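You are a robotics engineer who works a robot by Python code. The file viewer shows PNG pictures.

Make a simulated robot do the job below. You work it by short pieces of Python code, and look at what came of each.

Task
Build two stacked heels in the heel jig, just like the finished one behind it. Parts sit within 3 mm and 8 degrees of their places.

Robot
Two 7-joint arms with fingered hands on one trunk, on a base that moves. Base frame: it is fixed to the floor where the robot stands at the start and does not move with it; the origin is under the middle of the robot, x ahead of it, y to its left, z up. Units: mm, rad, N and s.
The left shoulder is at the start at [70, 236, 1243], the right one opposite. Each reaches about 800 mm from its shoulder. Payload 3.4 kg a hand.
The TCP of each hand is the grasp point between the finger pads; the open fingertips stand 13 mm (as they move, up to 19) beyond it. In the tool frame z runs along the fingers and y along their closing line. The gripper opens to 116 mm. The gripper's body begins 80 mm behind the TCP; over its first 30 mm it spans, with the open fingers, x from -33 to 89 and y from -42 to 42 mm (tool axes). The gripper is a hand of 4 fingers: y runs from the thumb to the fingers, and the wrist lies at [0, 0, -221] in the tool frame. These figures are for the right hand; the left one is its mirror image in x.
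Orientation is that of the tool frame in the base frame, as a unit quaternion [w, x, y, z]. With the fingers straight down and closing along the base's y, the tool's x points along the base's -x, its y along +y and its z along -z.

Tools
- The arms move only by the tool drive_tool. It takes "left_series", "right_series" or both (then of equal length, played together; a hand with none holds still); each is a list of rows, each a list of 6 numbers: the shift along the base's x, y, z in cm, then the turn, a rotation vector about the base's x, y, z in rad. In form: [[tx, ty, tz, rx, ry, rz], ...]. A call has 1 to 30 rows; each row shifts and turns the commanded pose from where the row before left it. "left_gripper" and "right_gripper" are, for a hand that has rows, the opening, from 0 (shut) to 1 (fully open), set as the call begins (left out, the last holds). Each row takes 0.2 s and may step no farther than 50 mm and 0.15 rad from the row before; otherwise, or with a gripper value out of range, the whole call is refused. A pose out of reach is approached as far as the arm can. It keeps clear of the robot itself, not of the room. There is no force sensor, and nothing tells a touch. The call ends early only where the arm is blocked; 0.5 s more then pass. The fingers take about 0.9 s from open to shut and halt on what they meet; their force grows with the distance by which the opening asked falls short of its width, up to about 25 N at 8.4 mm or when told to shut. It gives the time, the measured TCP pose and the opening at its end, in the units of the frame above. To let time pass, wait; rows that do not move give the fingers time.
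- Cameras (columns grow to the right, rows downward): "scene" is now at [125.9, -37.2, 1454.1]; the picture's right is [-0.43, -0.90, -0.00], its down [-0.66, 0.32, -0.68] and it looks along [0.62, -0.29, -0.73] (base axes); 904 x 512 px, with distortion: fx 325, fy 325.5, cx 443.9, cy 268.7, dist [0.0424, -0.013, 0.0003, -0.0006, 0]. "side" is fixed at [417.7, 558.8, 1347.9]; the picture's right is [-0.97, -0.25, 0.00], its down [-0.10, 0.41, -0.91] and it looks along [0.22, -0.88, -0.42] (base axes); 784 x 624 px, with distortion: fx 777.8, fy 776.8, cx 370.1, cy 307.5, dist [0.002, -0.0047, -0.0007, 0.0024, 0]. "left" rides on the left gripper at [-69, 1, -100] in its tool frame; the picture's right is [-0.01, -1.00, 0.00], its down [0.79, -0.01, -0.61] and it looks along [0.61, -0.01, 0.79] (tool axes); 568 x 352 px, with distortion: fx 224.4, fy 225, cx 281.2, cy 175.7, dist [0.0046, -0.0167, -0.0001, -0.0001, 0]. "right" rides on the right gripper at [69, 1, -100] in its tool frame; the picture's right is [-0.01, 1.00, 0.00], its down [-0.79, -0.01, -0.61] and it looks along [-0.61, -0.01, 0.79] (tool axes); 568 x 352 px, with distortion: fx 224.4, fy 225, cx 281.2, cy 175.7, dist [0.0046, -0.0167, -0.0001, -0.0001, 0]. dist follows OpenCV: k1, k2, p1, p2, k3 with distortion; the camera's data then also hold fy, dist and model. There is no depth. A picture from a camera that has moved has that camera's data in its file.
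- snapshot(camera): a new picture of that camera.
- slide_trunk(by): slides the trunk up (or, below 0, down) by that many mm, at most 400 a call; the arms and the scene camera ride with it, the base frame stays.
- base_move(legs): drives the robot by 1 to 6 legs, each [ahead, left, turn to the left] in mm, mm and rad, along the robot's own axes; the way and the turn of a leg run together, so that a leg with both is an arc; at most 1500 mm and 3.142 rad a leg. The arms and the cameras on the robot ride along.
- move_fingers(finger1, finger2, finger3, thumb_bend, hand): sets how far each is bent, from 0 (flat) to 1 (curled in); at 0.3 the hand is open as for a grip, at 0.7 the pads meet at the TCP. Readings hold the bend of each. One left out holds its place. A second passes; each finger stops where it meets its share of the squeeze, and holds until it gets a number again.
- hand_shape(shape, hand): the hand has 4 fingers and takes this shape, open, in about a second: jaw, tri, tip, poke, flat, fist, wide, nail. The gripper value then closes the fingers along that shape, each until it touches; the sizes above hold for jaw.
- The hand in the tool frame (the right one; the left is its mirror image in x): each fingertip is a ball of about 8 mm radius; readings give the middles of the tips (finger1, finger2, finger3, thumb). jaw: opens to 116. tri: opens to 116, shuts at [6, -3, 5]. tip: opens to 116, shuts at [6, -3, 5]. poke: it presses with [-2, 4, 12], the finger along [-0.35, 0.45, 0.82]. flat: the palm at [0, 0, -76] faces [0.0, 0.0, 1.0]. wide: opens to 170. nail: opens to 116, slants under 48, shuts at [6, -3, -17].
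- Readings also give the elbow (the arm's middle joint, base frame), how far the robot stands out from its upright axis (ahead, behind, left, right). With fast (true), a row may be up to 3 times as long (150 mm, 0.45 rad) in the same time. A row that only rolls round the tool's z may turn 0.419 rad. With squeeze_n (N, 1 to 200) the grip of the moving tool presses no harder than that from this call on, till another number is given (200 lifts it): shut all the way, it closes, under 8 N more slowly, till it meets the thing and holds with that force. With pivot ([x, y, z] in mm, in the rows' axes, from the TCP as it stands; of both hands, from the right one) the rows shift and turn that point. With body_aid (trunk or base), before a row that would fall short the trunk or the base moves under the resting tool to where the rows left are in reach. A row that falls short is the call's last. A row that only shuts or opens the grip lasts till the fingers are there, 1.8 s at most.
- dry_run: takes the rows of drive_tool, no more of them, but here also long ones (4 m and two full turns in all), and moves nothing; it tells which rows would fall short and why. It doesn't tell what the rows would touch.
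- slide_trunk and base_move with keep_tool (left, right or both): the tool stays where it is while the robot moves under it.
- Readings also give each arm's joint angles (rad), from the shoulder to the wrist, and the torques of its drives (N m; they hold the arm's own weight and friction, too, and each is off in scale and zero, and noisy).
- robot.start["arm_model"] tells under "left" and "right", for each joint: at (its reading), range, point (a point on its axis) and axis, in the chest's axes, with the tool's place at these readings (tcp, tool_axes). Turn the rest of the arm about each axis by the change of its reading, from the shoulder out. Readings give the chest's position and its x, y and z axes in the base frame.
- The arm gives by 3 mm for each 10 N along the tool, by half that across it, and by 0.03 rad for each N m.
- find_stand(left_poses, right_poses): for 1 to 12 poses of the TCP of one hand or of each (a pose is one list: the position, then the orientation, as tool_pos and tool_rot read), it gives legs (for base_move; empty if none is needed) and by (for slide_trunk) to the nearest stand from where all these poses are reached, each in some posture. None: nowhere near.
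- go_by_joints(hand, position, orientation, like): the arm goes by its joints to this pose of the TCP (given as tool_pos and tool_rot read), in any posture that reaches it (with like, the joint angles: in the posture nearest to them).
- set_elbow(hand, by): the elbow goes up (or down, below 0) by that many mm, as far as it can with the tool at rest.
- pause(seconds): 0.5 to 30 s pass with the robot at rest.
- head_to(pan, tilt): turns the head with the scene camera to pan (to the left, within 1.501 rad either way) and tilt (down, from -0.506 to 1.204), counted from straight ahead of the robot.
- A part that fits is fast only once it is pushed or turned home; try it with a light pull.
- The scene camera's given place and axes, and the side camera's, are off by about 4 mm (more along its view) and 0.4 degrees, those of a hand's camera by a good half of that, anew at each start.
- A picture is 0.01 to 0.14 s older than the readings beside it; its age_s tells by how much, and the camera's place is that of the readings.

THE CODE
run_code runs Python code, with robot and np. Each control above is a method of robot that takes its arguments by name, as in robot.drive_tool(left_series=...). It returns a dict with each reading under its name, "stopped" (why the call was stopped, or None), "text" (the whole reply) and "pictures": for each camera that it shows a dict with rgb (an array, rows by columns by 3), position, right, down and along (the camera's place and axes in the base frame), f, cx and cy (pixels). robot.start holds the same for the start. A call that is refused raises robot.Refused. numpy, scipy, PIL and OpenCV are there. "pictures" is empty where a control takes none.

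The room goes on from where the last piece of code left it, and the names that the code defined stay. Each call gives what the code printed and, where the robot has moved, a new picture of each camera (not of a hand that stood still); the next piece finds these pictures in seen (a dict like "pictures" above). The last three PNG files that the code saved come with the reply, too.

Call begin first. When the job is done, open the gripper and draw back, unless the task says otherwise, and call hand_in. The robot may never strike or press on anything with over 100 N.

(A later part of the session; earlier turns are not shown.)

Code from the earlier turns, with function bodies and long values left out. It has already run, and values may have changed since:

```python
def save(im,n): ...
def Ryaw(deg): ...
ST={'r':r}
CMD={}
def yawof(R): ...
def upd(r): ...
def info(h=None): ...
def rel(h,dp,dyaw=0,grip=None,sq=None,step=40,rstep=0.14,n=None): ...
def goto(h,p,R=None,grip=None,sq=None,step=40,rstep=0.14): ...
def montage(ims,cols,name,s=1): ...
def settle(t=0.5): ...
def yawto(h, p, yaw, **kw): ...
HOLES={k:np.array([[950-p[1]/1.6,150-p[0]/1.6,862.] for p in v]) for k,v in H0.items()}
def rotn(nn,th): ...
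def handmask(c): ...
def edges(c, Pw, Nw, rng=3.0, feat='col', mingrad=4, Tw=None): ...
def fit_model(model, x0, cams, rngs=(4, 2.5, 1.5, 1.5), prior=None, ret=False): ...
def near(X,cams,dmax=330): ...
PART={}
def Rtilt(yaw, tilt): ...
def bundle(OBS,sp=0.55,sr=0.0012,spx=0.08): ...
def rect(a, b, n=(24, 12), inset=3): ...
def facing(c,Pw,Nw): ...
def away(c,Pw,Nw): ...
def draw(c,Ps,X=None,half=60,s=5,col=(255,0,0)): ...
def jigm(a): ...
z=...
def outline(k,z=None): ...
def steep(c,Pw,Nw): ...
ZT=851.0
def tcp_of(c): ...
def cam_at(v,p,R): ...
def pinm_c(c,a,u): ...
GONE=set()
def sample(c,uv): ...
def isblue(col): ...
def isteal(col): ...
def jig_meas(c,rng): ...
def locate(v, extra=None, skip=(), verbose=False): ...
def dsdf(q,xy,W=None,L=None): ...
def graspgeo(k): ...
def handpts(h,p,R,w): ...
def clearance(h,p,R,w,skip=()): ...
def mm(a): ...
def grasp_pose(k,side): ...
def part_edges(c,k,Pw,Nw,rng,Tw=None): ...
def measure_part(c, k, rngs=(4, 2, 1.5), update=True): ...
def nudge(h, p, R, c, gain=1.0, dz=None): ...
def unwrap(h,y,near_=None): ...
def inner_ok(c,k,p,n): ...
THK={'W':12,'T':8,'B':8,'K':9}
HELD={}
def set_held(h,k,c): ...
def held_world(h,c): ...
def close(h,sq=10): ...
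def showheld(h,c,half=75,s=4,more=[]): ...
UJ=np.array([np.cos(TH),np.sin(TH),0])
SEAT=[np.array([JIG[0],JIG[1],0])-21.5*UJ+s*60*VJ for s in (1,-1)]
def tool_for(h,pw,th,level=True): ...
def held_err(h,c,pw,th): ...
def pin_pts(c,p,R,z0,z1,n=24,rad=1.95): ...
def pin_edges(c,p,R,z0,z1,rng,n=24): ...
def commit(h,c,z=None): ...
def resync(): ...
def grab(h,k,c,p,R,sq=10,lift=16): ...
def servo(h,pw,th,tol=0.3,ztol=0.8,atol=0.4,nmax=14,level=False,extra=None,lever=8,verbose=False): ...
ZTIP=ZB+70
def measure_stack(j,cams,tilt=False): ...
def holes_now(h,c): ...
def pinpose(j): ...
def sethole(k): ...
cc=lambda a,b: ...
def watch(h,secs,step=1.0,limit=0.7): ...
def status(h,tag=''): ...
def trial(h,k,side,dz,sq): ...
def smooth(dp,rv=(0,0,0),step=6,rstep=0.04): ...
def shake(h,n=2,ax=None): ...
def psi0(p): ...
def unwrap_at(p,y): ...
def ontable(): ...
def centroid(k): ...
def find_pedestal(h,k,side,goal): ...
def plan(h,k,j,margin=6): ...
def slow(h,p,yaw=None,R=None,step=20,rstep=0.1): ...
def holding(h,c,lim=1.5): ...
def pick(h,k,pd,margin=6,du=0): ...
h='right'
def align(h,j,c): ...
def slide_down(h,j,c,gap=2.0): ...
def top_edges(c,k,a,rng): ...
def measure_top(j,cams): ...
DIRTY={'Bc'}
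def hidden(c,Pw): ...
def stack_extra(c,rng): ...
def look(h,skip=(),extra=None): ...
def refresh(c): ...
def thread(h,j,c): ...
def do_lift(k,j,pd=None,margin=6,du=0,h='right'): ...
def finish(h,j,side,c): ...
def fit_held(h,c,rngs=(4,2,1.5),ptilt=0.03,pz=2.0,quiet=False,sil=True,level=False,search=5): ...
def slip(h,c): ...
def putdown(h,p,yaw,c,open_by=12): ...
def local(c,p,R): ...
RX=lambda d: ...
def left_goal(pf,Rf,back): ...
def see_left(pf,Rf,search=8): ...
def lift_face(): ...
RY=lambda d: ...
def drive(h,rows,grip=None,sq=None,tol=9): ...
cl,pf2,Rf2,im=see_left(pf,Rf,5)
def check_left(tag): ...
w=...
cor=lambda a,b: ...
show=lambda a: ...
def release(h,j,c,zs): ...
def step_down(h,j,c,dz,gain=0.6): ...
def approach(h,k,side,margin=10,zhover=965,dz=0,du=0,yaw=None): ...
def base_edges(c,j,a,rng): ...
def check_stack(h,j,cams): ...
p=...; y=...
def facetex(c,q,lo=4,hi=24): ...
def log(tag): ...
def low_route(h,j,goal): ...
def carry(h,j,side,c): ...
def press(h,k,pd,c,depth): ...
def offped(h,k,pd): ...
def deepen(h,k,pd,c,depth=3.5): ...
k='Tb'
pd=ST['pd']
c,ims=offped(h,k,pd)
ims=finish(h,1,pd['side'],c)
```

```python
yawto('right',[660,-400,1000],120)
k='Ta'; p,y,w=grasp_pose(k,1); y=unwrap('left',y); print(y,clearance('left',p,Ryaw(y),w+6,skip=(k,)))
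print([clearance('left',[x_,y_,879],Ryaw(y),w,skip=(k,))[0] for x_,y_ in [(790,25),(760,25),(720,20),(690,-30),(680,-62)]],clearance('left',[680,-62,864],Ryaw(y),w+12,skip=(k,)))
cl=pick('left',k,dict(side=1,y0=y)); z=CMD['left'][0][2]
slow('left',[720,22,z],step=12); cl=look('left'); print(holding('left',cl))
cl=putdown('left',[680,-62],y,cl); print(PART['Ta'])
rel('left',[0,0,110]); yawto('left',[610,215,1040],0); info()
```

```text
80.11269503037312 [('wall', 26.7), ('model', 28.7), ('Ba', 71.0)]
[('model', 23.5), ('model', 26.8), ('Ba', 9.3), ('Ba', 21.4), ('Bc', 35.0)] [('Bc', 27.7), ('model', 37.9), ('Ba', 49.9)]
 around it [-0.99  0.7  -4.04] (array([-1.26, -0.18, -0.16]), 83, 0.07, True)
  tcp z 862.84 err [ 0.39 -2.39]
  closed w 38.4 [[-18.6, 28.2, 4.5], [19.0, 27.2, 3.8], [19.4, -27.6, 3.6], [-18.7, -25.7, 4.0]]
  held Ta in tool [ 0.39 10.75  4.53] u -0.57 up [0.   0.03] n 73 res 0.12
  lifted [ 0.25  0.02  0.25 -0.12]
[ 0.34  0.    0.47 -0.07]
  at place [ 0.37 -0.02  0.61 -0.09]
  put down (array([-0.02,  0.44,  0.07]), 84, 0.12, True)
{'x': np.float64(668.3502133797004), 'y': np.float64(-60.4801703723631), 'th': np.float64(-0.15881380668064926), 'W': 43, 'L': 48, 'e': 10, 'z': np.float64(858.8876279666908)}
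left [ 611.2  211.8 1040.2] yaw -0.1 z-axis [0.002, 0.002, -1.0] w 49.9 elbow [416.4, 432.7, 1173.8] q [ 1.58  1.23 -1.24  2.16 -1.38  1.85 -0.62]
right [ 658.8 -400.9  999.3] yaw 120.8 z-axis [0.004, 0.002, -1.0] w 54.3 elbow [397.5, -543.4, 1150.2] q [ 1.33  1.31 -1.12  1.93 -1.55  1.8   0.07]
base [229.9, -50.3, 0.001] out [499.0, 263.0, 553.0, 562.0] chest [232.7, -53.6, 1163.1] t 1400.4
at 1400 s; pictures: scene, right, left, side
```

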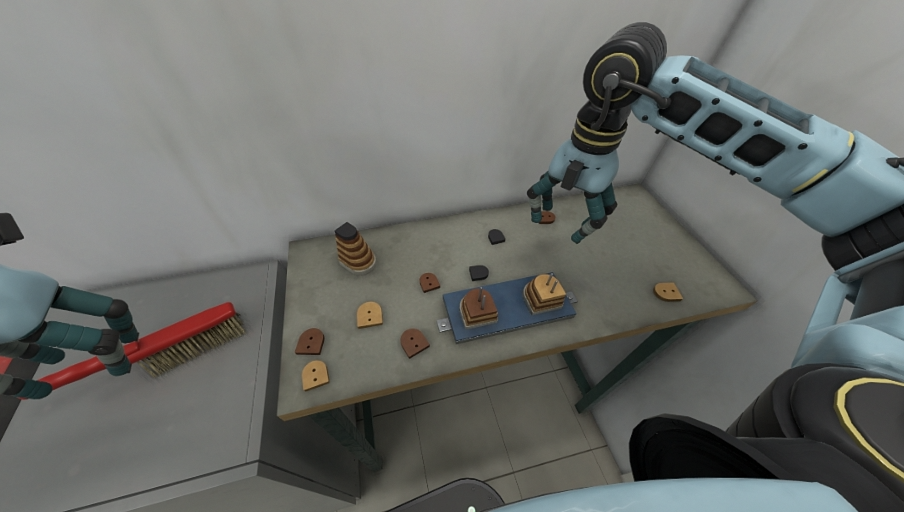

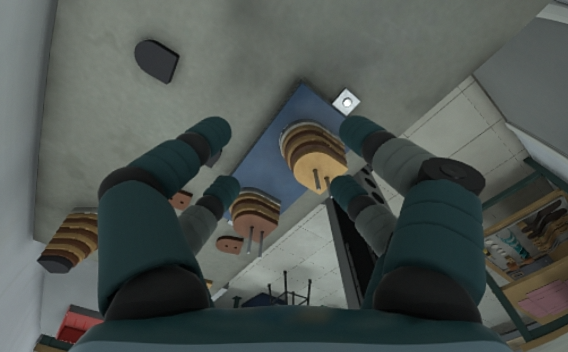

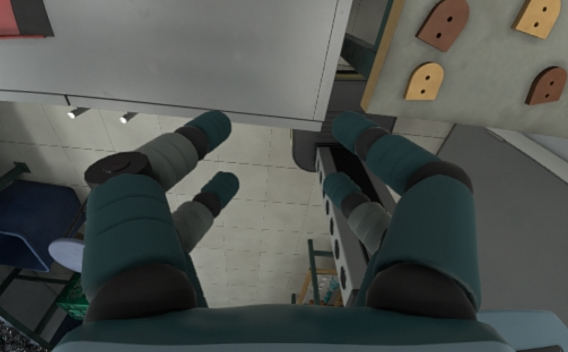

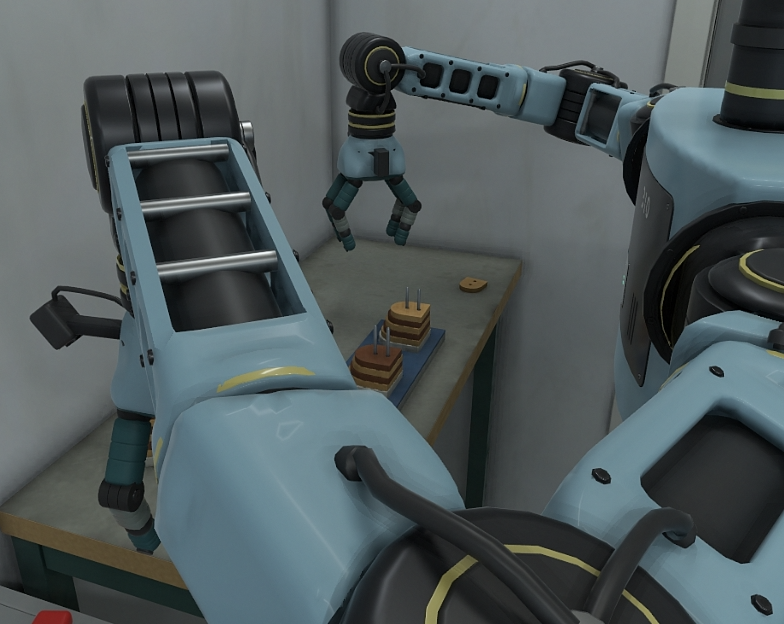

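```python
import inspect
_fp=find_pedestal
ims=do_lift('Ta',0); ims+=do_lift('Bc',0); montage(ims,6,'a.png',0.7)
```

```text
Ta side 1 yaw 81 q7 83 [('Bc', 27.8), ('model', 42.2), ('Ba', 50.6)] {'cost': 100, 'b': 'Bc', 'y': np.float64(74.35907718109604), 'p': array([ 604.66, -121.88,  868.59]), 'm': np.float64(8.5), 'y0': np.float64(80.90063914879224), 'cl': ('tab', 18.0), 'path': ('Bc', 7.6), 'side': 1}
Ta side -1 yaw 261 q7 -97 [('Bc', 27.8), ('model', 42.2), ('Ba', 50.6)] {'cost': 100, 'b': 'Bc', 'y': np.float64(254.35907718109604), 'p': array([ 604.66, -121.88,  868.59]), 'm': np.float64(8.5), 'y0': np.float64(260.9006391487922), 'cl': ('tab', 18.0), 'path': ('Bc', 7.6), 'side': -1}
 around it [ 1.88 -0.89 -4.7 ] (array([-0.65,  1.05, -0.17]), 81, 0.1, True)
  tcp z 863.21 err [-1.4   0.77]
  closed w 38.4 [[19.8, 27.5, 4.0], [-18.6, 26.8, 3.7], [-19.2, -26.4, 4.1], [18.6, -26.4, 3.7]]
  held Ta in tool [ 0.16 11.48  4.9 ] u -0.42 up [ 0.02 -0.05] n 69 res 0.10
  lifted [ 0.05 -0.24  0.02 -0.09]
  over pedestal [ 0.02 -0.29 -0.01 -0.14]
  pressed: tcp z err -0.02 [ 0.26 -0.28]
  held Ta in tool [ 0.16 11.24  1.36] u -0.3 up [ 0.06 -0.17] n 58 res 0.14
  held Ta in tool [ 0.11 11.16  2.1 ] u -0.39 up [ 0.33 -0.84] n 60 res 0.10
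  w 38.6
  route [[660.0, -110.0], [720.0, -130.0], [724.0, -254.0]] [76. 78. 82.] 6.0
  up [-0.01 -0.03 -0.16  0.03]
  over pins [-0.02 -0.01 -0.19  0.03]
  held Ta in tool [ 0.18 11.09  1.98] u -0.53 up [ 0.15 -1.08] n 57 res 0.09
   servo [0.96, 0.95, 0.76, 1.59, 0.49, 0.37] [ 0.15  0.35 -0.13] -0.11 (0, [40, 17, 0, 21]) [0.19 0.2  0.18] True
   z 951.4 went 3.6/4.5 xy 0.1 0.5 slip 0.0 tilt 0.2
   z 947.9 went 3.5/4.0 xy 0.6 0.5 slip 0.1 tilt 0.0
   z 942.8 went 5.1/5.0 xy 0.6 -0.3 slip -0.2 tilt 0.1
   z 932.4 went 10.4/11.0 xy 0.8 0.1 slip -0.0 tilt 0.3
   z 920.0 went 12.4/11.0 xy -0.5 -0.2 slip 0.1 tilt 0.3
   z 916.8 went 3.2/3.5 xy -0.3 -0.2 slip 0.2 tilt 0.4
  stack 0 base off seat [0.06 0.49] -0.86 deg moved [-0.11  0.37] tilt [-0.  0.] n [(0, 38), (0, 24), (0, 26)] res 0.26
  top Ta off pins [ 0.04 -0.23] 0.1 deg z err 0.20 n [64, 76, 67] res 0.10
  refreshed Bc [-0.63 -0.35 -0.11]
DONE [['W1', 'Td', 'Be', 'Te', 'Bb', 'Ta'], ['W2', 'Tg', 'Bg', 'Tf', 'Bh', 'Tb']] dz 0.20
Bc side 1 yaw 103 q7 71 [('W1', 26.8), ('jig', 30.5), ('tab', 31.5)] {'cost': 146, 'b': 'Bd', 'y': np.float64(63.652343774969125), 'p': array([ 712.65, -185.12,  868.59]), 'm': np.float64(10.0), 'y0': np.float64(102.97716570796985), 'cl': ('jig', 3.5), 'path': ('jig', 5.4), 'side': 1}
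Bc side -1 yaw 283 q7 -109 [('jig', 30.5), ('tab', 31.5), ('W1', 54.7)] {'cost': 146, 'b': 'Bd', 'y': np.float64(243.65234377496913), 'p': array([ 712.65, -185.12,  868.59]), 'm': np.float64(10.0), 'y0': np.float64(282.97716570796985), 'cl': ('jig', 3.5), 'path': ('jig', 5.4), 'side': -1}
 around it [ 0.58  0.55 -4.17] (array([ 0.19, -0.38, -0.17]), 47, 0.11, True)
  tcp z 863.89 err [-0.05 -0.06]
  closed w 33.7 [[18.8, 25.9, 4.5], [-19.0, 25.1, 5.7], [-18.8, -24.7, 5.0], [18.6, -25.3, 5.1]]
  held Bc in tool [-0.51  9.53  5.25] u 0.87 up [-0.2  -0.15] n 66 res 0.14
  lifted [-0.13 -0.04 -0.17 -0.08]
  over pedestal [-0.3  -0.19 -0.37 -0.24]
  pressed: tcp z err 0.25 [1.49 0.56]
  held Bc in tool [-0.24  9.17  1.13] u 1.02 up [-0.13  0.03] n 64 res 0.15
  held Bc in tool [-0.26  9.09  1.86] u 0.83 up [-0.31 -0.51] n 58 res 0.09
  w 35.6
  route [[724.0, -254.0]] [84.] 6.0
  up [ 0.02  0.19 -0.12  0.07]
  over pins [-0.02 -0.13 -0.08 -0.12]
  held Bc in tool [-0.46  9.06  2.23] u 1.02 up [-0.92 -0.4 ] n 67 res 0.08
   servo [0.45, 0.86, 0.55, 0.41, 0.53, 0.8, 0.24] [0.17 0.12 0.79] 0.28 (0, [39, 21, 0, 21]) [0.19 0.18 0.18] True
   z 950.5 went 3.6/4.5 xy 0.4 0.1 slip -0.0 tilt 0.6
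   z 946.4 went 4.1/4.0 xy -0.3 0.4 slip -0.1 tilt 0.5
   z 941.3 went 5.1/5.0 xy 0.5 0.5 slip -0.4 tilt 0.6
   z 929.9 went 11.4/11.0 xy 0.2 -0.8 slip -0.1 tilt 0.7
   z 923.8 went 6.1/5.4 xy -0.3 0.2 slip -0.2 tilt 0.9
  stack 0 base off seat [-0.15  0.64] -1.64 deg moved [-0.21  0.15] tilt [0. 0.] n [(0, 58), (0, 46), (0, 52)] res 0.43
  top Bc off pins [ 0.19 -0.15] -1.1 deg z err -0.26 n [57, 54, 45] res 0.09
DONE [['W1', 'Td', 'Be', 'Te', 'Bb', 'Ta', 'Bc'], ['W2', 'Tg', 'Bg', 'Tf', 'Bh', 'Tb']] dz -0.26
at 1523 s; pictures: scene, right, side, a.png
```

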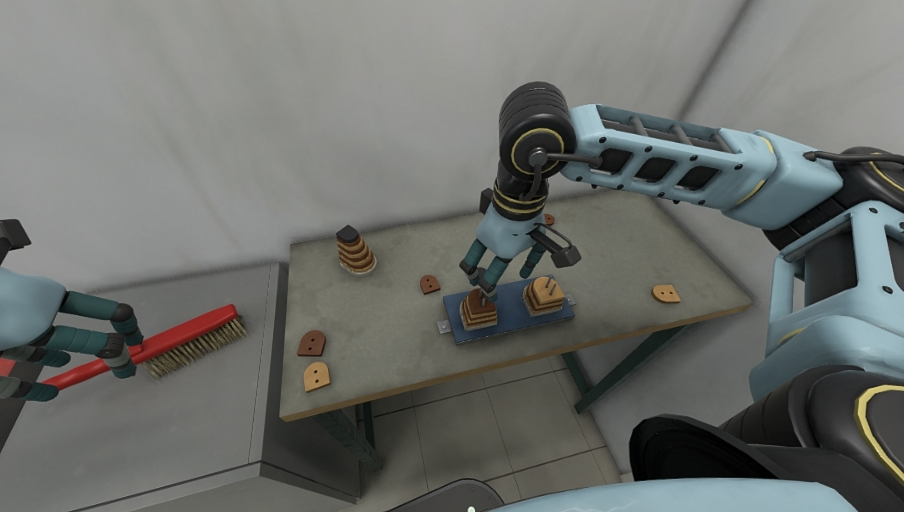

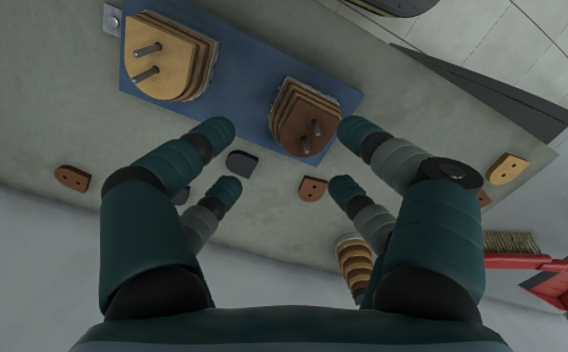

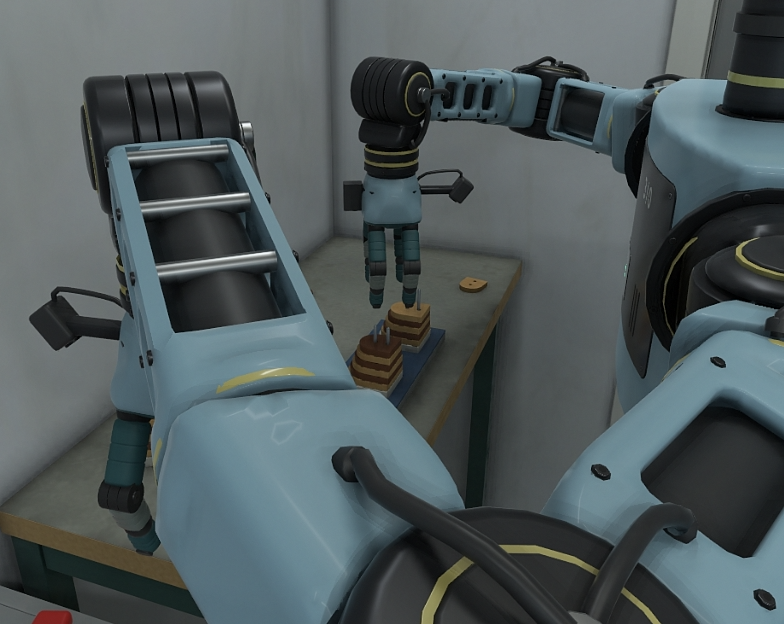

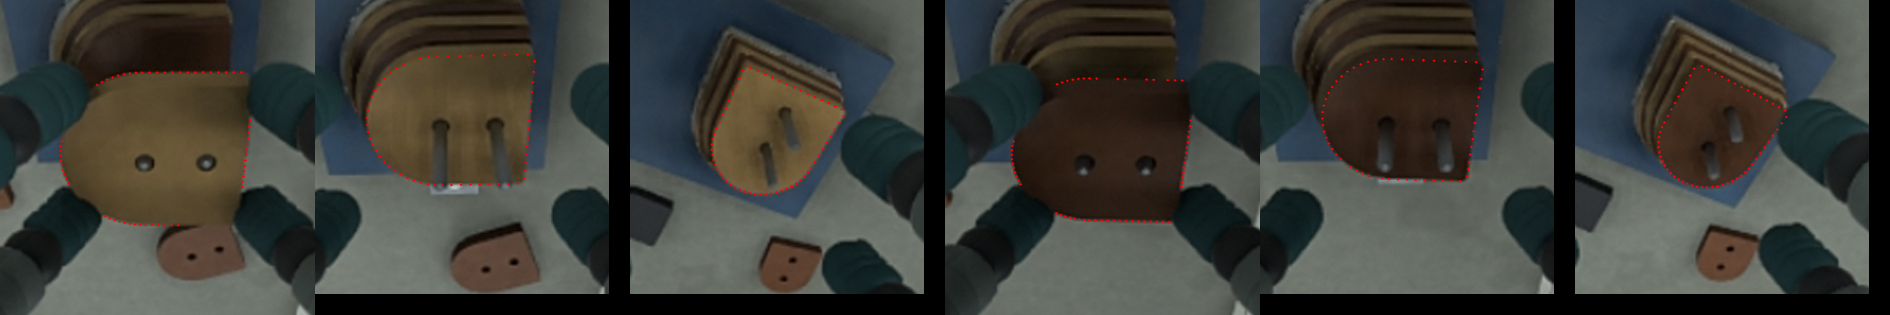

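```python
def remeasure(ks,p,yaw):
    if CMD[h][0][2]<984: goto(h,[*CMD[h][0][:2],985])
    yawto(h,[p[0],p[1],max(985,p[2])],yaw,grip=0.8)
    if p[2]<985: goto(h,p)
    c=look(h,skip=ks)
    for k in ks:
        m=measure_part(c,k); print('  remeasured',k,m,c['sd'][:3])
        if k in HOLES: sethole(k)
        DIRTY.discard(k)
    return c
remeasure(('Bd','K2'),(715,-200,985),60); remeasure(('K1',),(730,-330,985),20)
ims=do_lift('Tc',0,margin=5)
remeasure(('Bd',),(715,-200,985),60)
ims+=do_lift('Ba',1); montage(ims,6,'a.png',0.7)
```

```text
remeasured Bd (array([ 0.49, -0.17,  0.35]), 41, 0.13, True) [0.35 0.29 0.54]
  remeasured K2 (array([ 0.42, -0.46,  0.01]), 8, 0.08, False) [0.35 0.29 0.54]
  remeasured K1 (array([-0.44,  0.07, -0.37]), 64, 0.04, False) [0.32 0.29 0.19]
Tc side 1 yaw 91 q7 89 [('Ba', 2.0), ('model', 145.3), ('tab', 153.2)] {'cost': 262, 'b': 'Bd', 'y': np.float64(68.77762234667648), 'p': array([ 713.13, -185.24,  868.59]), 'm': np.float64(8.8), 'y0': np.float64(91.12408306897852), 'cl': ('jig', 3.8), 'path': ('Bd', 7.6), 'side': 1}
Tc side -1 yaw 271 q7 -91 [('Ba', 2.0), ('model', 145.3), ('tab', 185.3)] {'cost': 262, 'b': 'Bd', 'y': np.float64(248.77762234667648), 'p': array([ 713.13, -185.24,  868.59]), 'm': np.float64(8.8), 'y0': np.float64(271.1240830689785), 'cl': ('jig', 3.8), 'path': ('Bd', 7.6), 'side': -1}
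 part moved (array([ 0.06,  1.81, -0.15]), 75, 0.14, True)
 around it [-0.36  0.45 -4.86] (array([ 0.02, -0.47,  0.16]), 80, 0.17, True)
  tcp z 864.68 err [ 0.58 -1.19]
  closed w 30.2 [[18.9, 22.7, 5.2], [-19.0, 23.9, 4.4], [-19.0, -22.9, 4.6], [18.9, -22.5, 3.5]]
  held Tc in tool [0.5  7.73 5.18] u -3.89 up [0.13 0.12] n 56 res 0.10
Traceback (most recent call last):
  File "code72", line 13, in <module>
    ims=do_lift('Tc',0,margin=5)
  File "code47", line 38, in do_lift
    c=pick(h,k,pd,margin,du); ST['hold']=h; c,_=deepen(h,k,pd,c); DIRTY.add(pd['b'])
  File "code42", line 55, in pick
    slow(h,CMD[h][0]+[0,0,17],step=6); c2=look(h); print('  lifted',holding(h,c2,1.0)); return c2
                                                                    ~~~~~~~^^^^^^^^^^
  File "code42", line 47, in holding
    if d is None or np.abs(d).max()>lim: raise RuntimeError('grip changed %s'%d)
                                         ^^^^^^^^^^^^^^^^^^^^^^^^^^^^^^^^^^^^^^^
RuntimeError: grip changed None
at 1540 s; pictures: scene, right, side
```

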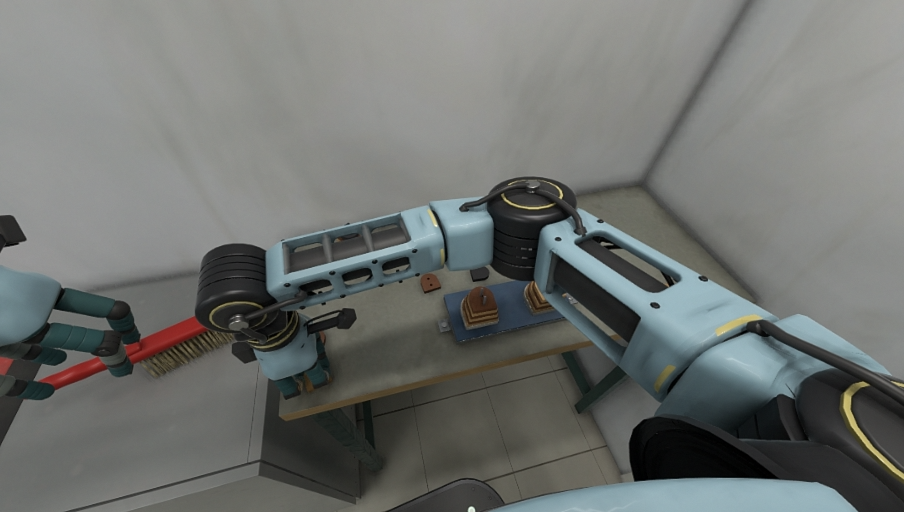

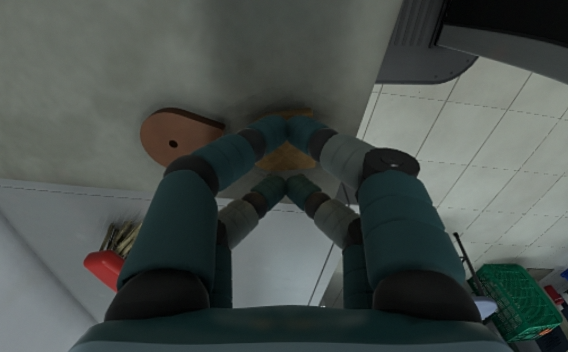

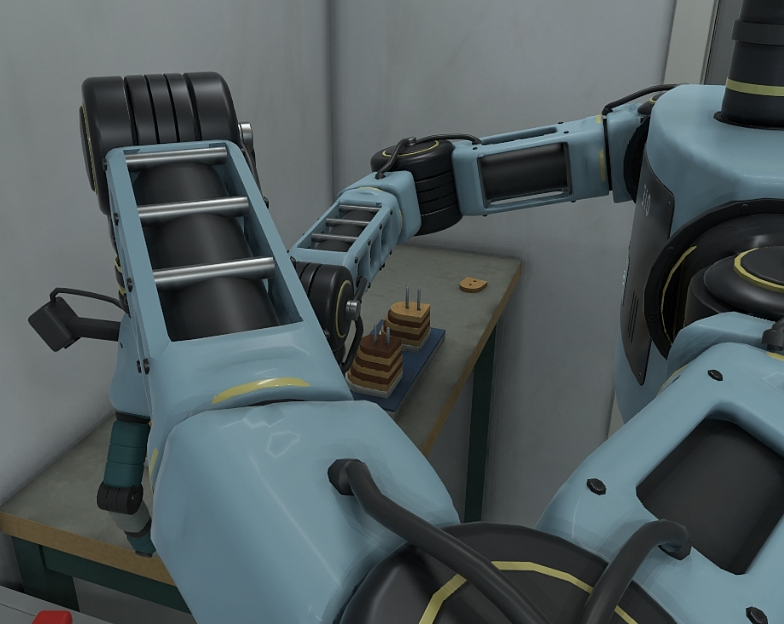

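```python
def pick(h,k,pd,margin=6,du=0,over=6.0,sq=2.5):
    side=pd['side']; c,p,R=approach(h,k,side,margin=margin,dz=-1.2,zhover=985,yaw=pd['y0'],du=du)
    def target():
        p,y,w=grasp_pose(k,side); return p+[0,0,-1.2]+du*np.array([np.cos(PART[k]['th']),np.sin(PART[k]['th']),0]),Ryaw(y),w
    for attempt in range(4):
        for i in range(5):
            p,R,w=target(); e=R.inv().apply(p-tcp_of(c)[0])
            if i>0 and abs(e[0])<0.4 and abs(e[1])<0.9: break
            nudge(h,p+[0,0,2.6],R,c,gain=0.85); c=look(h,skip=(k,)); measure_part(c,k)
        rel(h,[0,0,(p-tcp_of(c)[0])[2]-0.4]); c=look(h,skip=(k,)); measure_part(c,k); p,R,w=target(); e=R.inv().apply(p-tcp_of(c)[0])
        if abs(e[0])<(0.6 if PART[k]['W']<41 else 1.0): break
        rel(h,[0,0,3.5]); c=look(h,skip=(k,)); measure_part(c,k)
    print('  tcp z',tcp_of(c)[0][2].round(2),'err in tool',e[:2]); set_held(h,k,c); GONE.add(k); ST['w']=w-over
    r=drive(h,[[0]*6]*4,grip=(w-over)/116,sq=sq); r=settle(); print('  closed w',r[h+'_gripper_width'],'of',round(w,1),np.array(r[h+'_fingertips'])[:,1:].ravel())
    c1=look(h); fit_held(h,c1,sil=False,level=True); ST['c1']=c1
    slow(h,CMD[h][0]+[0,0,18],step=5); c2=look(h); print('  lifted',holding(h,c2,1.0)); return c2
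def deepen(h,k,pd,c,depth=3.5):
    b=pd['b']; off=CMD[h][0]-tcp_of(c)[0]; z=CMD[h][0][2]
    slow(h,[pd['p'][0]+off[0],pd['p'][1]+off[1],z],yaw=pd['y'],step=12,rstep=0.08); c=look(h,skip=(b,)); print('  over pedestal',holding(h,c))
    c=press(h,k,pd,c,depth); drive(h,[[0]*6]*2,sq=3); c,ims=offped(h,k,pd)
    if HELD[h]['p'][2]>2.8: c=press(h,k,pd,c,depth+0.7); c,ims=offped(h,k,pd)
    assert HELD[h]['p'][2]<3.0
    return c,ims
GONE.discard('Tc'); ST['hold']=None
drive(h,[[0]*6]*3,grip=0.5,sq=6); rel(h,[0,0,30]); c=look(h,skip=('Tc',)); print(measure_part(c,'Tc'),measure_part(c,'Ba')); sethole('Tc'); sethole('Ba')
k='Tc'; pd=plan(h,k,0,5); ST['pd']=pd
c=pick(h,k,pd,5); ST['hold']=h; fit_held(h,c); save(showheld(h,c,70,4),'a.png')
```

```text
(array([-0.15, -2.68,  7.11]), 84, 0.07, True) (array([ 0.29, -0.57, -0.11]), 23, 0.07, False)
Tc side 1 yaw 98 q7 82 [('Ba', -0.8), ('model', 146.6), ('tab', 152.5)] {'cost': 260, 'b': 'Bd', 'y': np.float64(113.61195287950116), 'p': array([ 713.13, -185.24,  868.59]), 'm': np.float64(8.8), 'y0': np.float64(98.11751855023176), 'cl': ('jig', 13.2), 'path': ('Bd', 7.6), 'side': 1}
Tc side -1 yaw 278 q7 -98 [('Ba', -0.8), ('model', 146.6), ('tab', 183.2)] {'cost': 260, 'b': 'Bd', 'y': np.float64(293.61195287950113), 'p': array([ 713.13, -185.24,  868.59]), 'm': np.float64(8.8), 'y0': np.float64(278.11751855023175), 'cl': ('jig', 13.2), 'path': ('Bd', 7.6), 'side': -1}
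Traceback (most recent call last):
  File "code73", line 28, in <module>
    c=pick(h,k,pd,5); ST['hold']=h; fit_held(h,c); save(showheld(h,c,70,4),'a.png')
  File "code73", line 3, in pick
    side=pd['side']; c,p,R=approach(h,k,side,margin=margin,dz=-1.2,zhover=985,yaw=pd['y0'],du=du)
         ~~^^^^^^^^
TypeError: 'NoneType' object is not subscriptable
at 1543 s; pictures: scene, right, side
```

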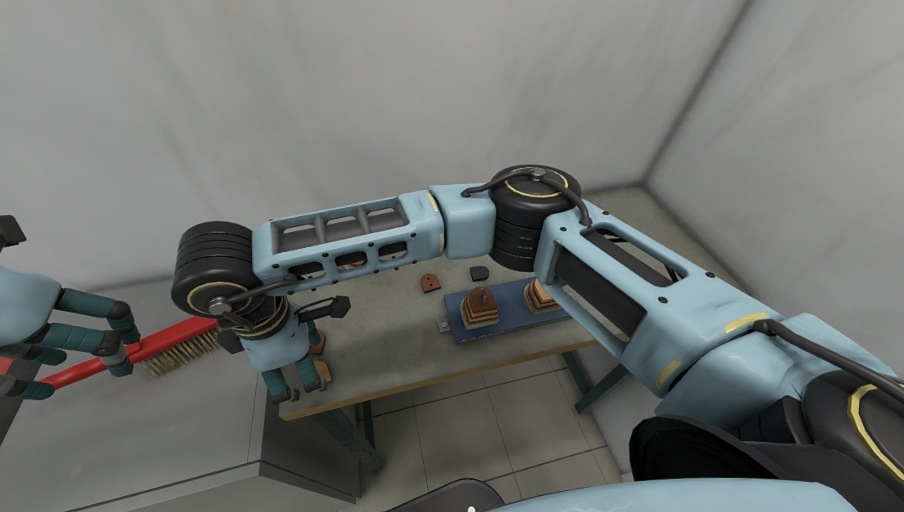

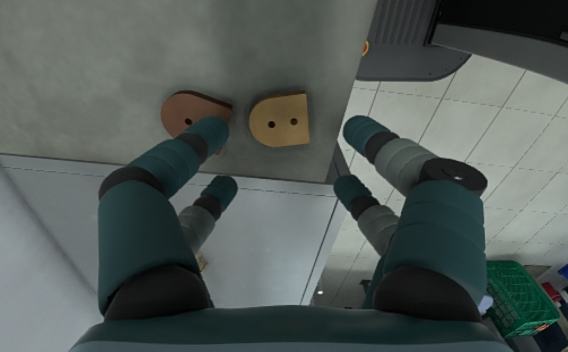

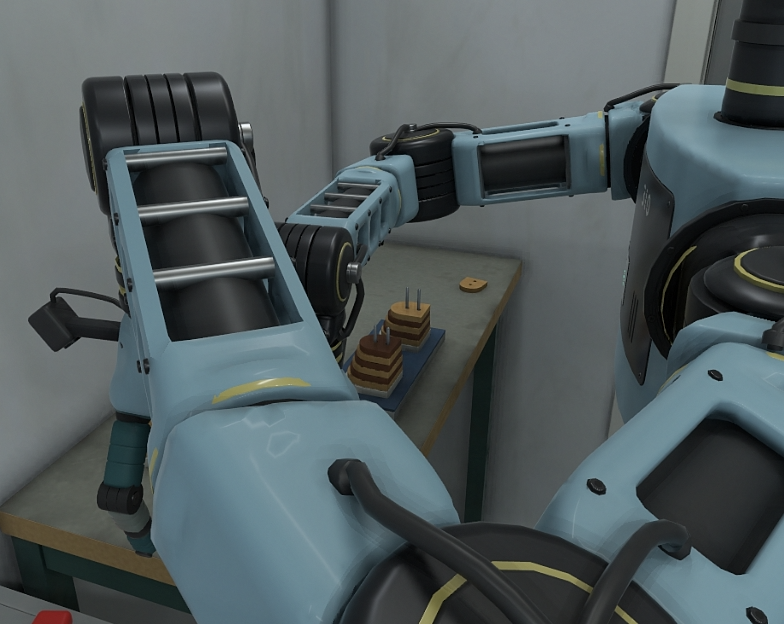

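```python
k='Tc'; pd=find_pedestal(h,k,1,83.8); ST['pd']=pd; print(pd)
c=pick(h,k,pd,4.5,du=-2.0); ST['hold']=h; fit_held(h,c); save(showheld(h,c,70,4),'a.png')
```

```text
{'cost': 260, 'b': 'Bd', 'y': np.float64(113.61195287950116), 'p': array([ 713.13, -185.24,  868.59]), 'm': np.float64(8.8), 'y0': np.float64(98.11751855023176), 'cl': ('jig', 13.2), 'path': ('Bd', 7.6), 'side': 1}
 around it [ 0.95 -1.1  -3.83] (array([-0.35,  0.7 ,  0.04]), 58, 0.07, True)
  tcp z 863.79 err in tool [-0.    0.57]
  closed w 32.7 of 34.0 [ 24.4   4.3  22.8   3.6 -23.5   3.9 -23.6   4. ]
  held Tc in tool [-0.25  7.54  5.04] u 1.44 up [-0.05  0.26] n 53 res 0.08
  lifted [-0.12 -0.14 -0.31 -0.11]
  held Tc in tool [-0.2   7.38  5.09] u 1.14 up [-0.43 -0.2 ] n 59 res 0.10
at 1557 s; pictures: scene, right, side, a.png
```

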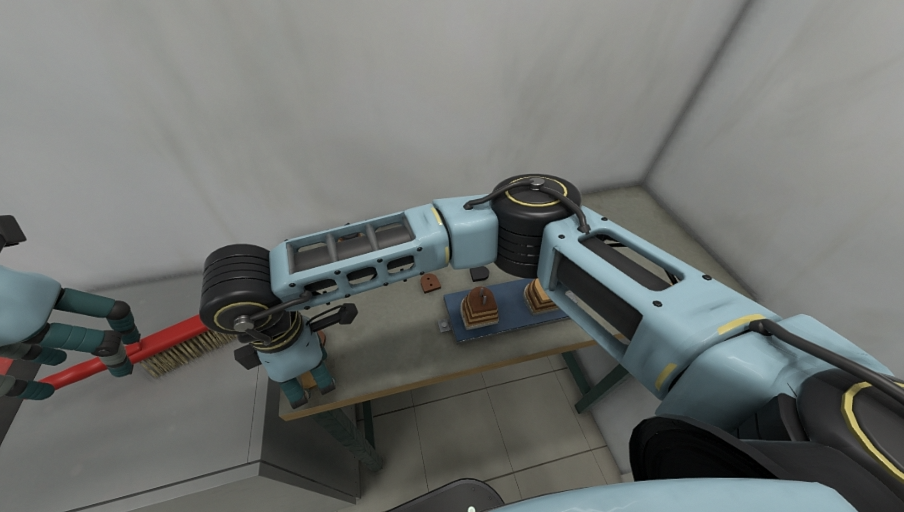

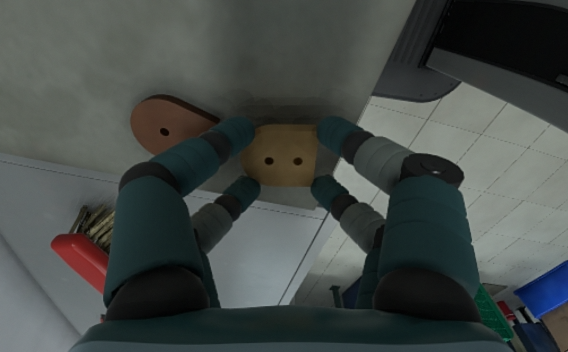

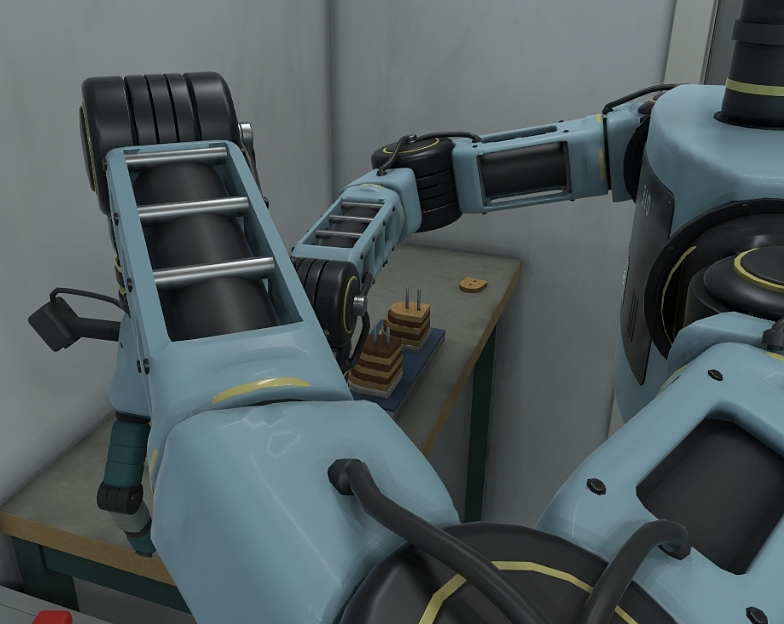

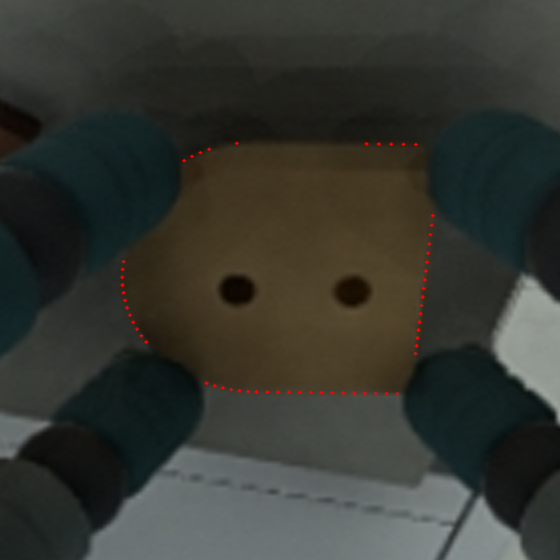

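```python
c,ims=deepen(h,k,pd,c); DIRTY.add(pd['b']); ims=finish(h,0,1,c); montage(ims,3,'a.png')
```

```text
over pedestal [-0.15 -0.23 -0.33 -0.08]
  pressed: tcp z err -2.11 [ 0.81 -0.1 ]
  held Tc in tool [0.1  7.43 0.13] u 0.87 up [0.17 0.22] n 62 res 0.10
  held Tc in tool [0.05 7.02 0.97] u 0.83 up [ 0.27 -0.32] n 62 res 0.15
  w 32.5
  route [[724.0, -254.0]] [83.] 6.0
  up [ 0.01 -0.07 -0.11 -0.01]
  over pins [-0.07 -0.02 -0.15 -0.02]
  held Tc in tool [0.13 6.95 0.86] u 0.66 up [-0.16 -0.68] n 66 res 0.09
   servo [1.9, 0.69, 0.55, 0.54, 1.3, 0.14] [ 0.07 -0.11 -0.05] -0.05 (0, [37, 19, 0, 0, 21]) [0.18 0.18 0.19] True
   z 949.8 went 5.2/4.5 xy -0.9 -0.1 slip 0.1 tilt 0.3
   z 945.7 went 4.0/4.0 xy 0.4 0.7 slip 0.2 tilt 0.4
   z 940.6 went 5.1/5.0 xy 0.4 0.7 slip 0.2 tilt 0.5
   z 935.4 went 5.2/5.3 xy -0.4 0.8 slip -0.0 tilt 0.4
   z 933.0 went 2.4/3.0 xy 0.5 -0.1 slip -0.1 tilt 0.6
  stack 0 base off seat [0.09 1.24] -1.51 deg moved [0.24 0.59] tilt [-0.  0.] n [(0, 2), (0, 2), (0, 0)] res 0.27
  top Tc off pins [-0.3   0.27] -1.5 deg z err 0.16 n [68, 76, 70] res 0.12
DONE [['W1', 'Td', 'Be', 'Te', 'Bb', 'Ta', 'Bc', 'Tc'], ['W2', 'Tg', 'Bg', 'Tf', 'Bh', 'Tb']] dz 0.16
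at 1602 s; pictures: scene, right, side, a.png
```

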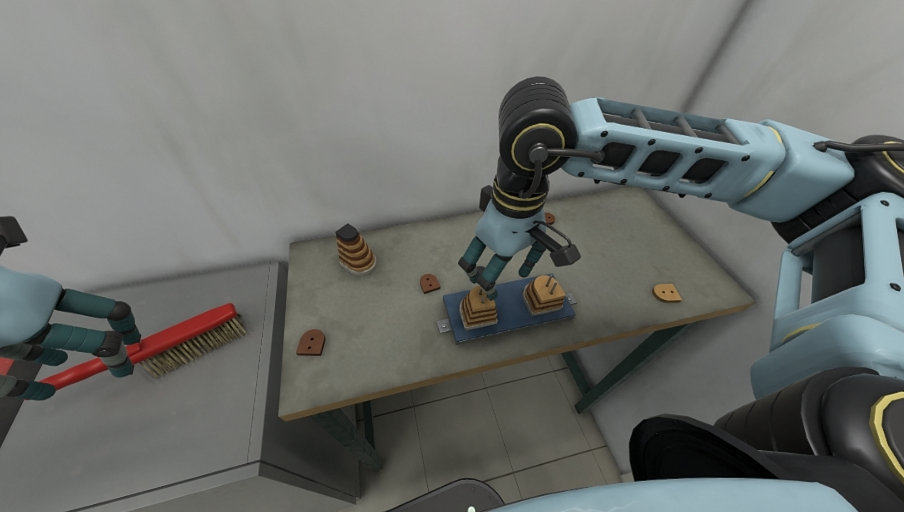

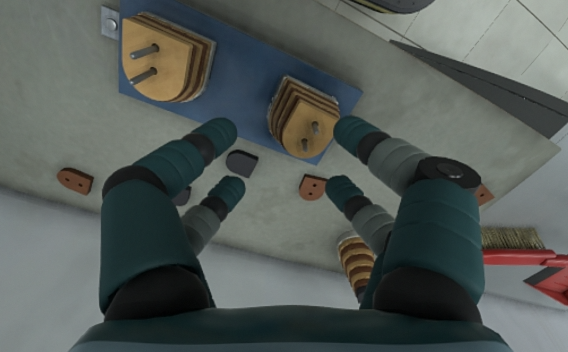

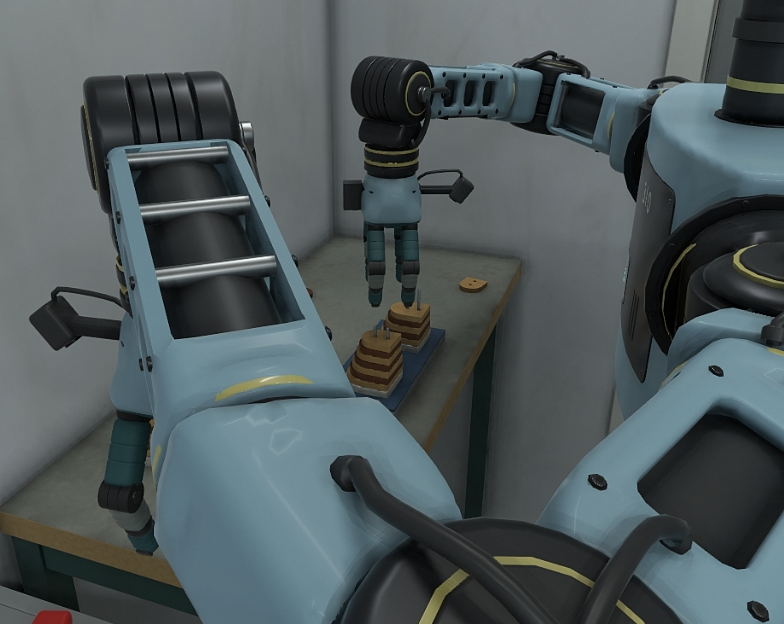

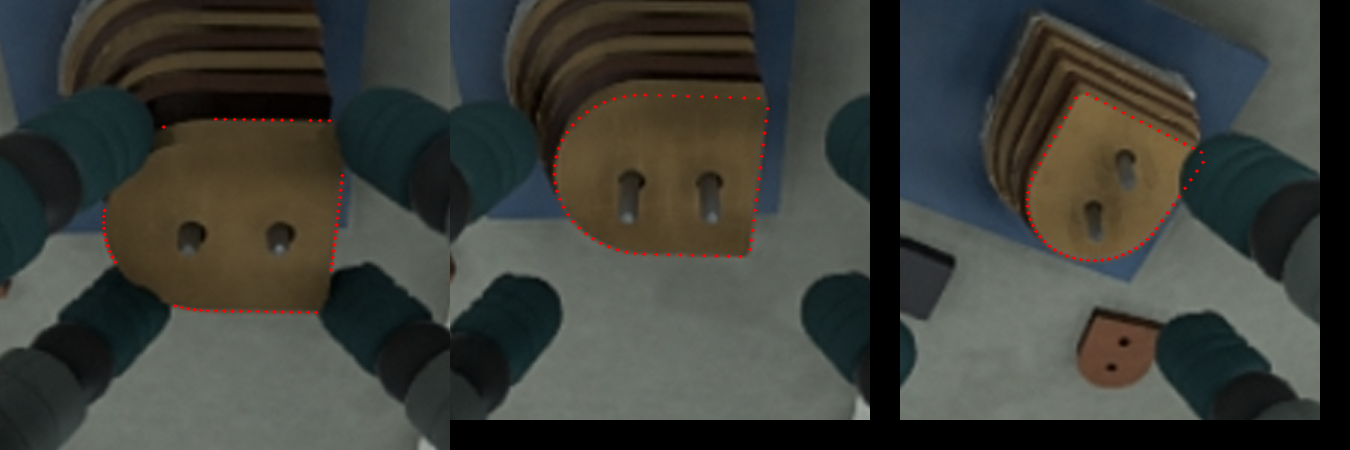

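```python
import inspect
a=robot.snapshot(camera='scene')['pictures']['scene']; b=robot.snapshot(camera='side')['pictures']['side']
from PIL import Image
Image.fromarray(a['rgb']).save('s1.png'); Image.fromarray(b['rgb']).save('s2.png')
```

```text
at 1602 s; pictures: s1.png, s2.png
```

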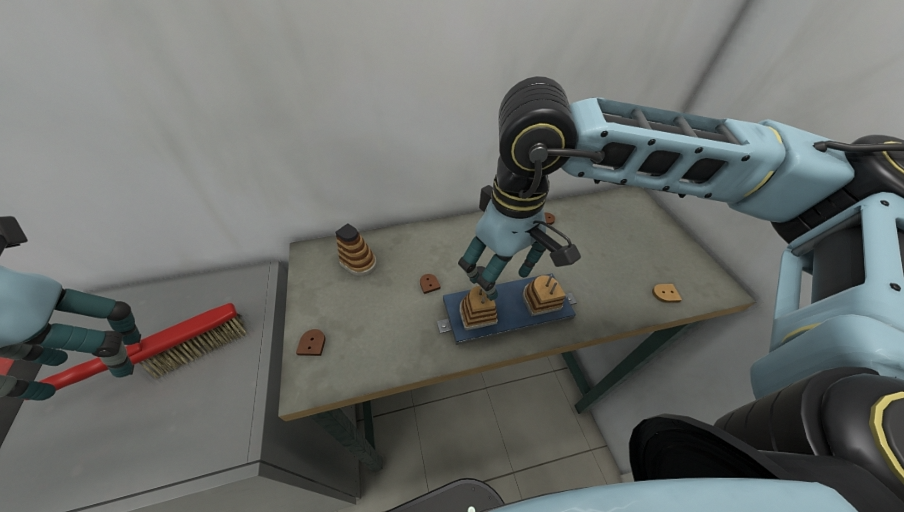

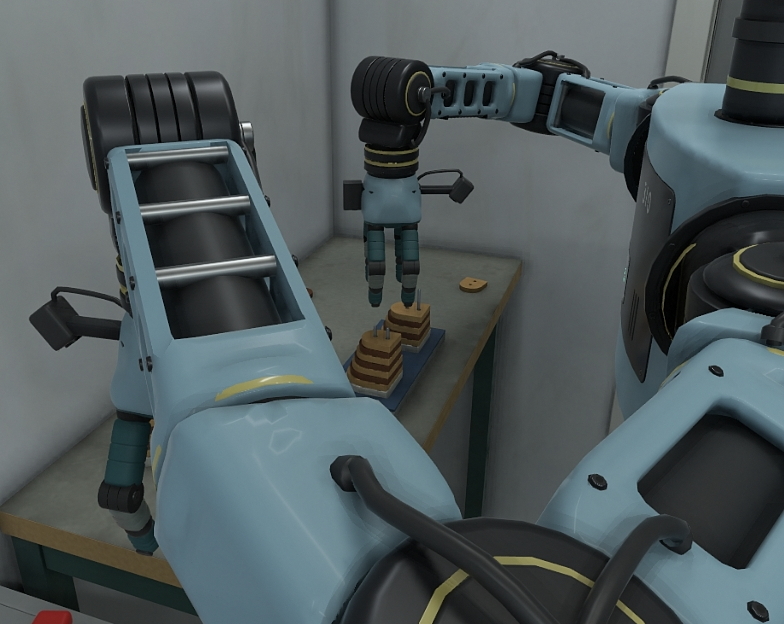

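```python
print(CMD['right'][0],ST['yaw_right'],CMD['left'][0])
c=remeasure(['Bd'],[700,-185,985],60)
ims=[draw(c,[outline('Bd')],centroid('Bd'),70,3)]
pd=plan(h,'Ba',1); print(pd)
montage(ims,1,'a.png')
```

```text
[ 604.41 -259.71  990.  ] 18.02373860823043 [ 610.  215. 1040.]
  remeasured Bd (array([-0.5 , -0.15, -0.22]), 44, 0.06, True) [0.3  0.25 0.51]
Ba side 1 yaw 69 q7 98 [('model', 94.4), ('tab', 158.7), ('Bd', 165.2)] {'cost': 236, 'b': 'Bd', 'y': np.float64(63.73156540904682), 'p': array([ 712.63, -185.42,  868.59]), 'm': np.float64(10.0), 'y0': np.float64(68.65654144347236), 'cl': ('jig', 3.2), 'path': ('jig', 7.2), 'side': 1}
Ba side -1 yaw 249 q7 -82 [('model', 94.4), ('Bd', 165.2), ('wall', 177.3)] {'cost': 236, 'b': 'Bd', 'y': np.float64(243.73156540904682), 'p': array([ 712.63, -185.42,  868.59]), 'm': np.float64(10.0), 'y0': np.float64(248.65654144347235), 'cl': ('jig', 3.2), 'path': ('jig', 7.2), 'side': -1}
{'cost': 236, 'b': 'Bd', 'y': np.float64(63.73156540904682), 'p': array([ 712.63, -185.42,  868.59]), 'm': np.float64(10.0), 'y0': np.float64(68.65654144347236), 'cl': ('jig', 3.2), 'path': ('jig', 7.2), 'side': 1}
at 1604 s; pictures: scene, right, side, a.png
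```

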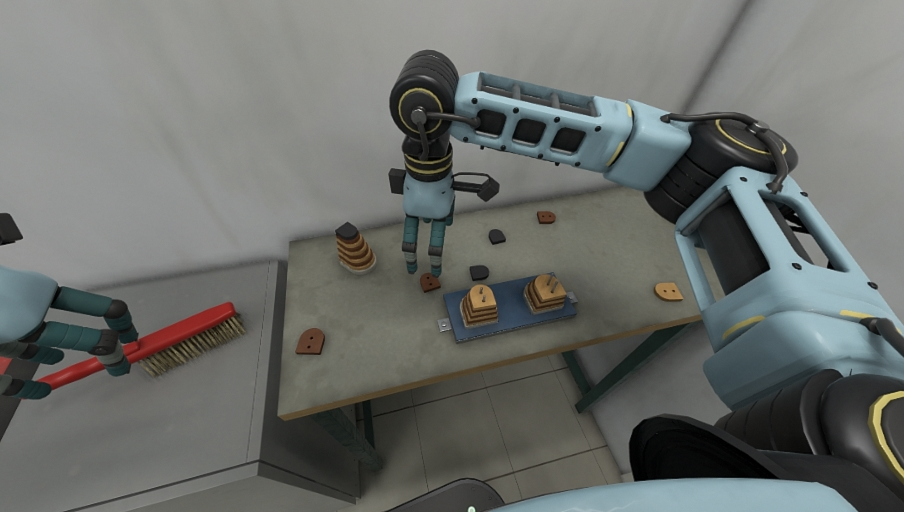

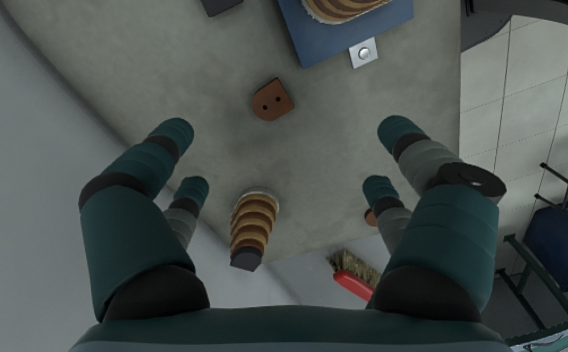

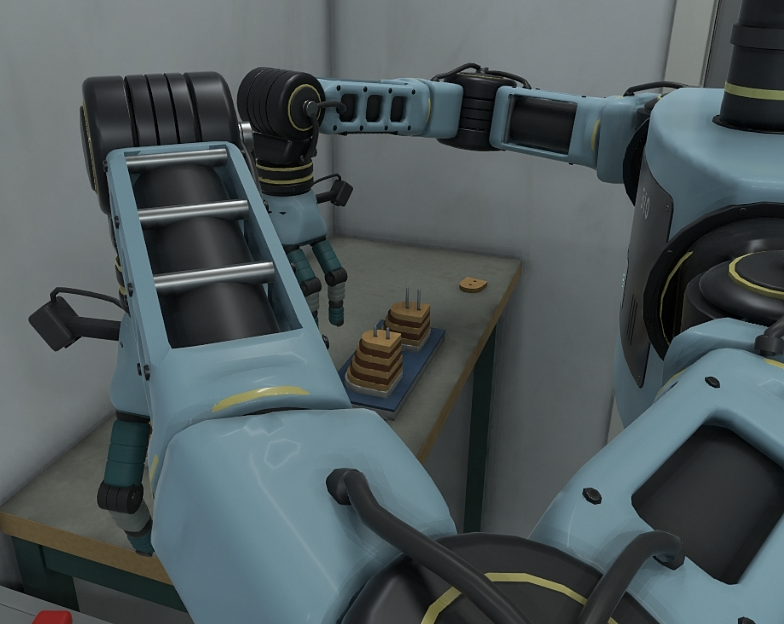

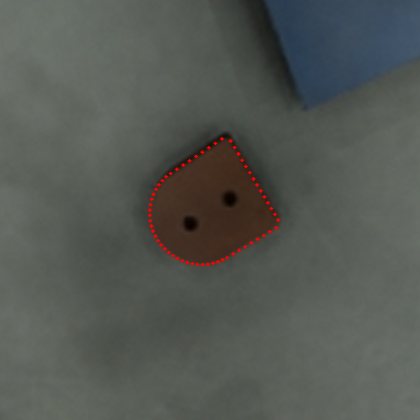

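```python
c=remeasure(['Ba'],[660,35,985],68)
pd=plan(h,'Ba',1); ST['pd']=pd
c=pick(h,'Ba',pd); ST['hold']=h
c,ims=deepen(h,'Ba',pd,c); DIRTY.add(pd['b'])
print(HELD[h]['p'])
montage(ims,2,'a.png')
```

```text
remeasured Ba (array([-0.44,  1.43,  0.32]), 57, 0.14, True) [0.6 0.6 0.6]
Ba side 1 yaw 69 q7 98 [('model', 95.5), ('tab', 159.7), ('Bd', 166.3)] {'cost': 238, 'b': 'Bd', 'y': np.float64(63.57870729738286), 'p': array([ 712.63, -185.42,  868.59]), 'm': np.float64(10.0), 'y0': np.float64(68.97437098750598), 'cl': ('jig', 3.3), 'path': ('jig', 7.2), 'side': 1}
Ba side -1 yaw 249 q7 -82 [('model', 95.5), ('Bd', 166.8), ('wall', 177.9)] {'cost': 238, 'b': 'Bd', 'y': np.float64(243.57870729738286), 'p': array([ 712.63, -185.42,  868.59]), 'm': np.float64(10.0), 'y0': np.float64(248.97437098750598), 'cl': ('jig', 3.3), 'path': ('jig', 7.2), 'side': -1}
 part moved (array([ 0.16, -1.41, -0.06]), 51, 0.11, True)
 around it [-0.57 -0.34 -2.47] (array([-0.48, -0.24, -0.2 ]), 55, 0.07, True)
  tcp z 864.25 err in tool [-0.02 -0.16]
  closed w 35.6 of 37.6 [ 26.8   3.6  26.6   4.7 -24.7   3.5 -24.4   4.3]
  held Ba in tool [-0.95 10.16  4.84] u 0.96 up [ 0.1  -0.09] n 66 res 0.18
  lifted [-0.21 -0.01 -0.43  0.12]
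  over pedestal [-0.42 -0.07 -0.57 -0.04]
  pressed: tcp z err -0.02 [-0.39  0.12]
  held Ba in tool [-0.91  9.67  1.  ] u 0.96 up [-0.53 -0.13] n 64 res 0.11
  held Ba in tool [-0.88  9.37  1.68] u 0.71 up [-0.9  -0.96] n 51 res 0.08
  w 35.3
[-0.88  9.37  1.68]
at 1636 s; pictures: scene, right, side, a.png
```

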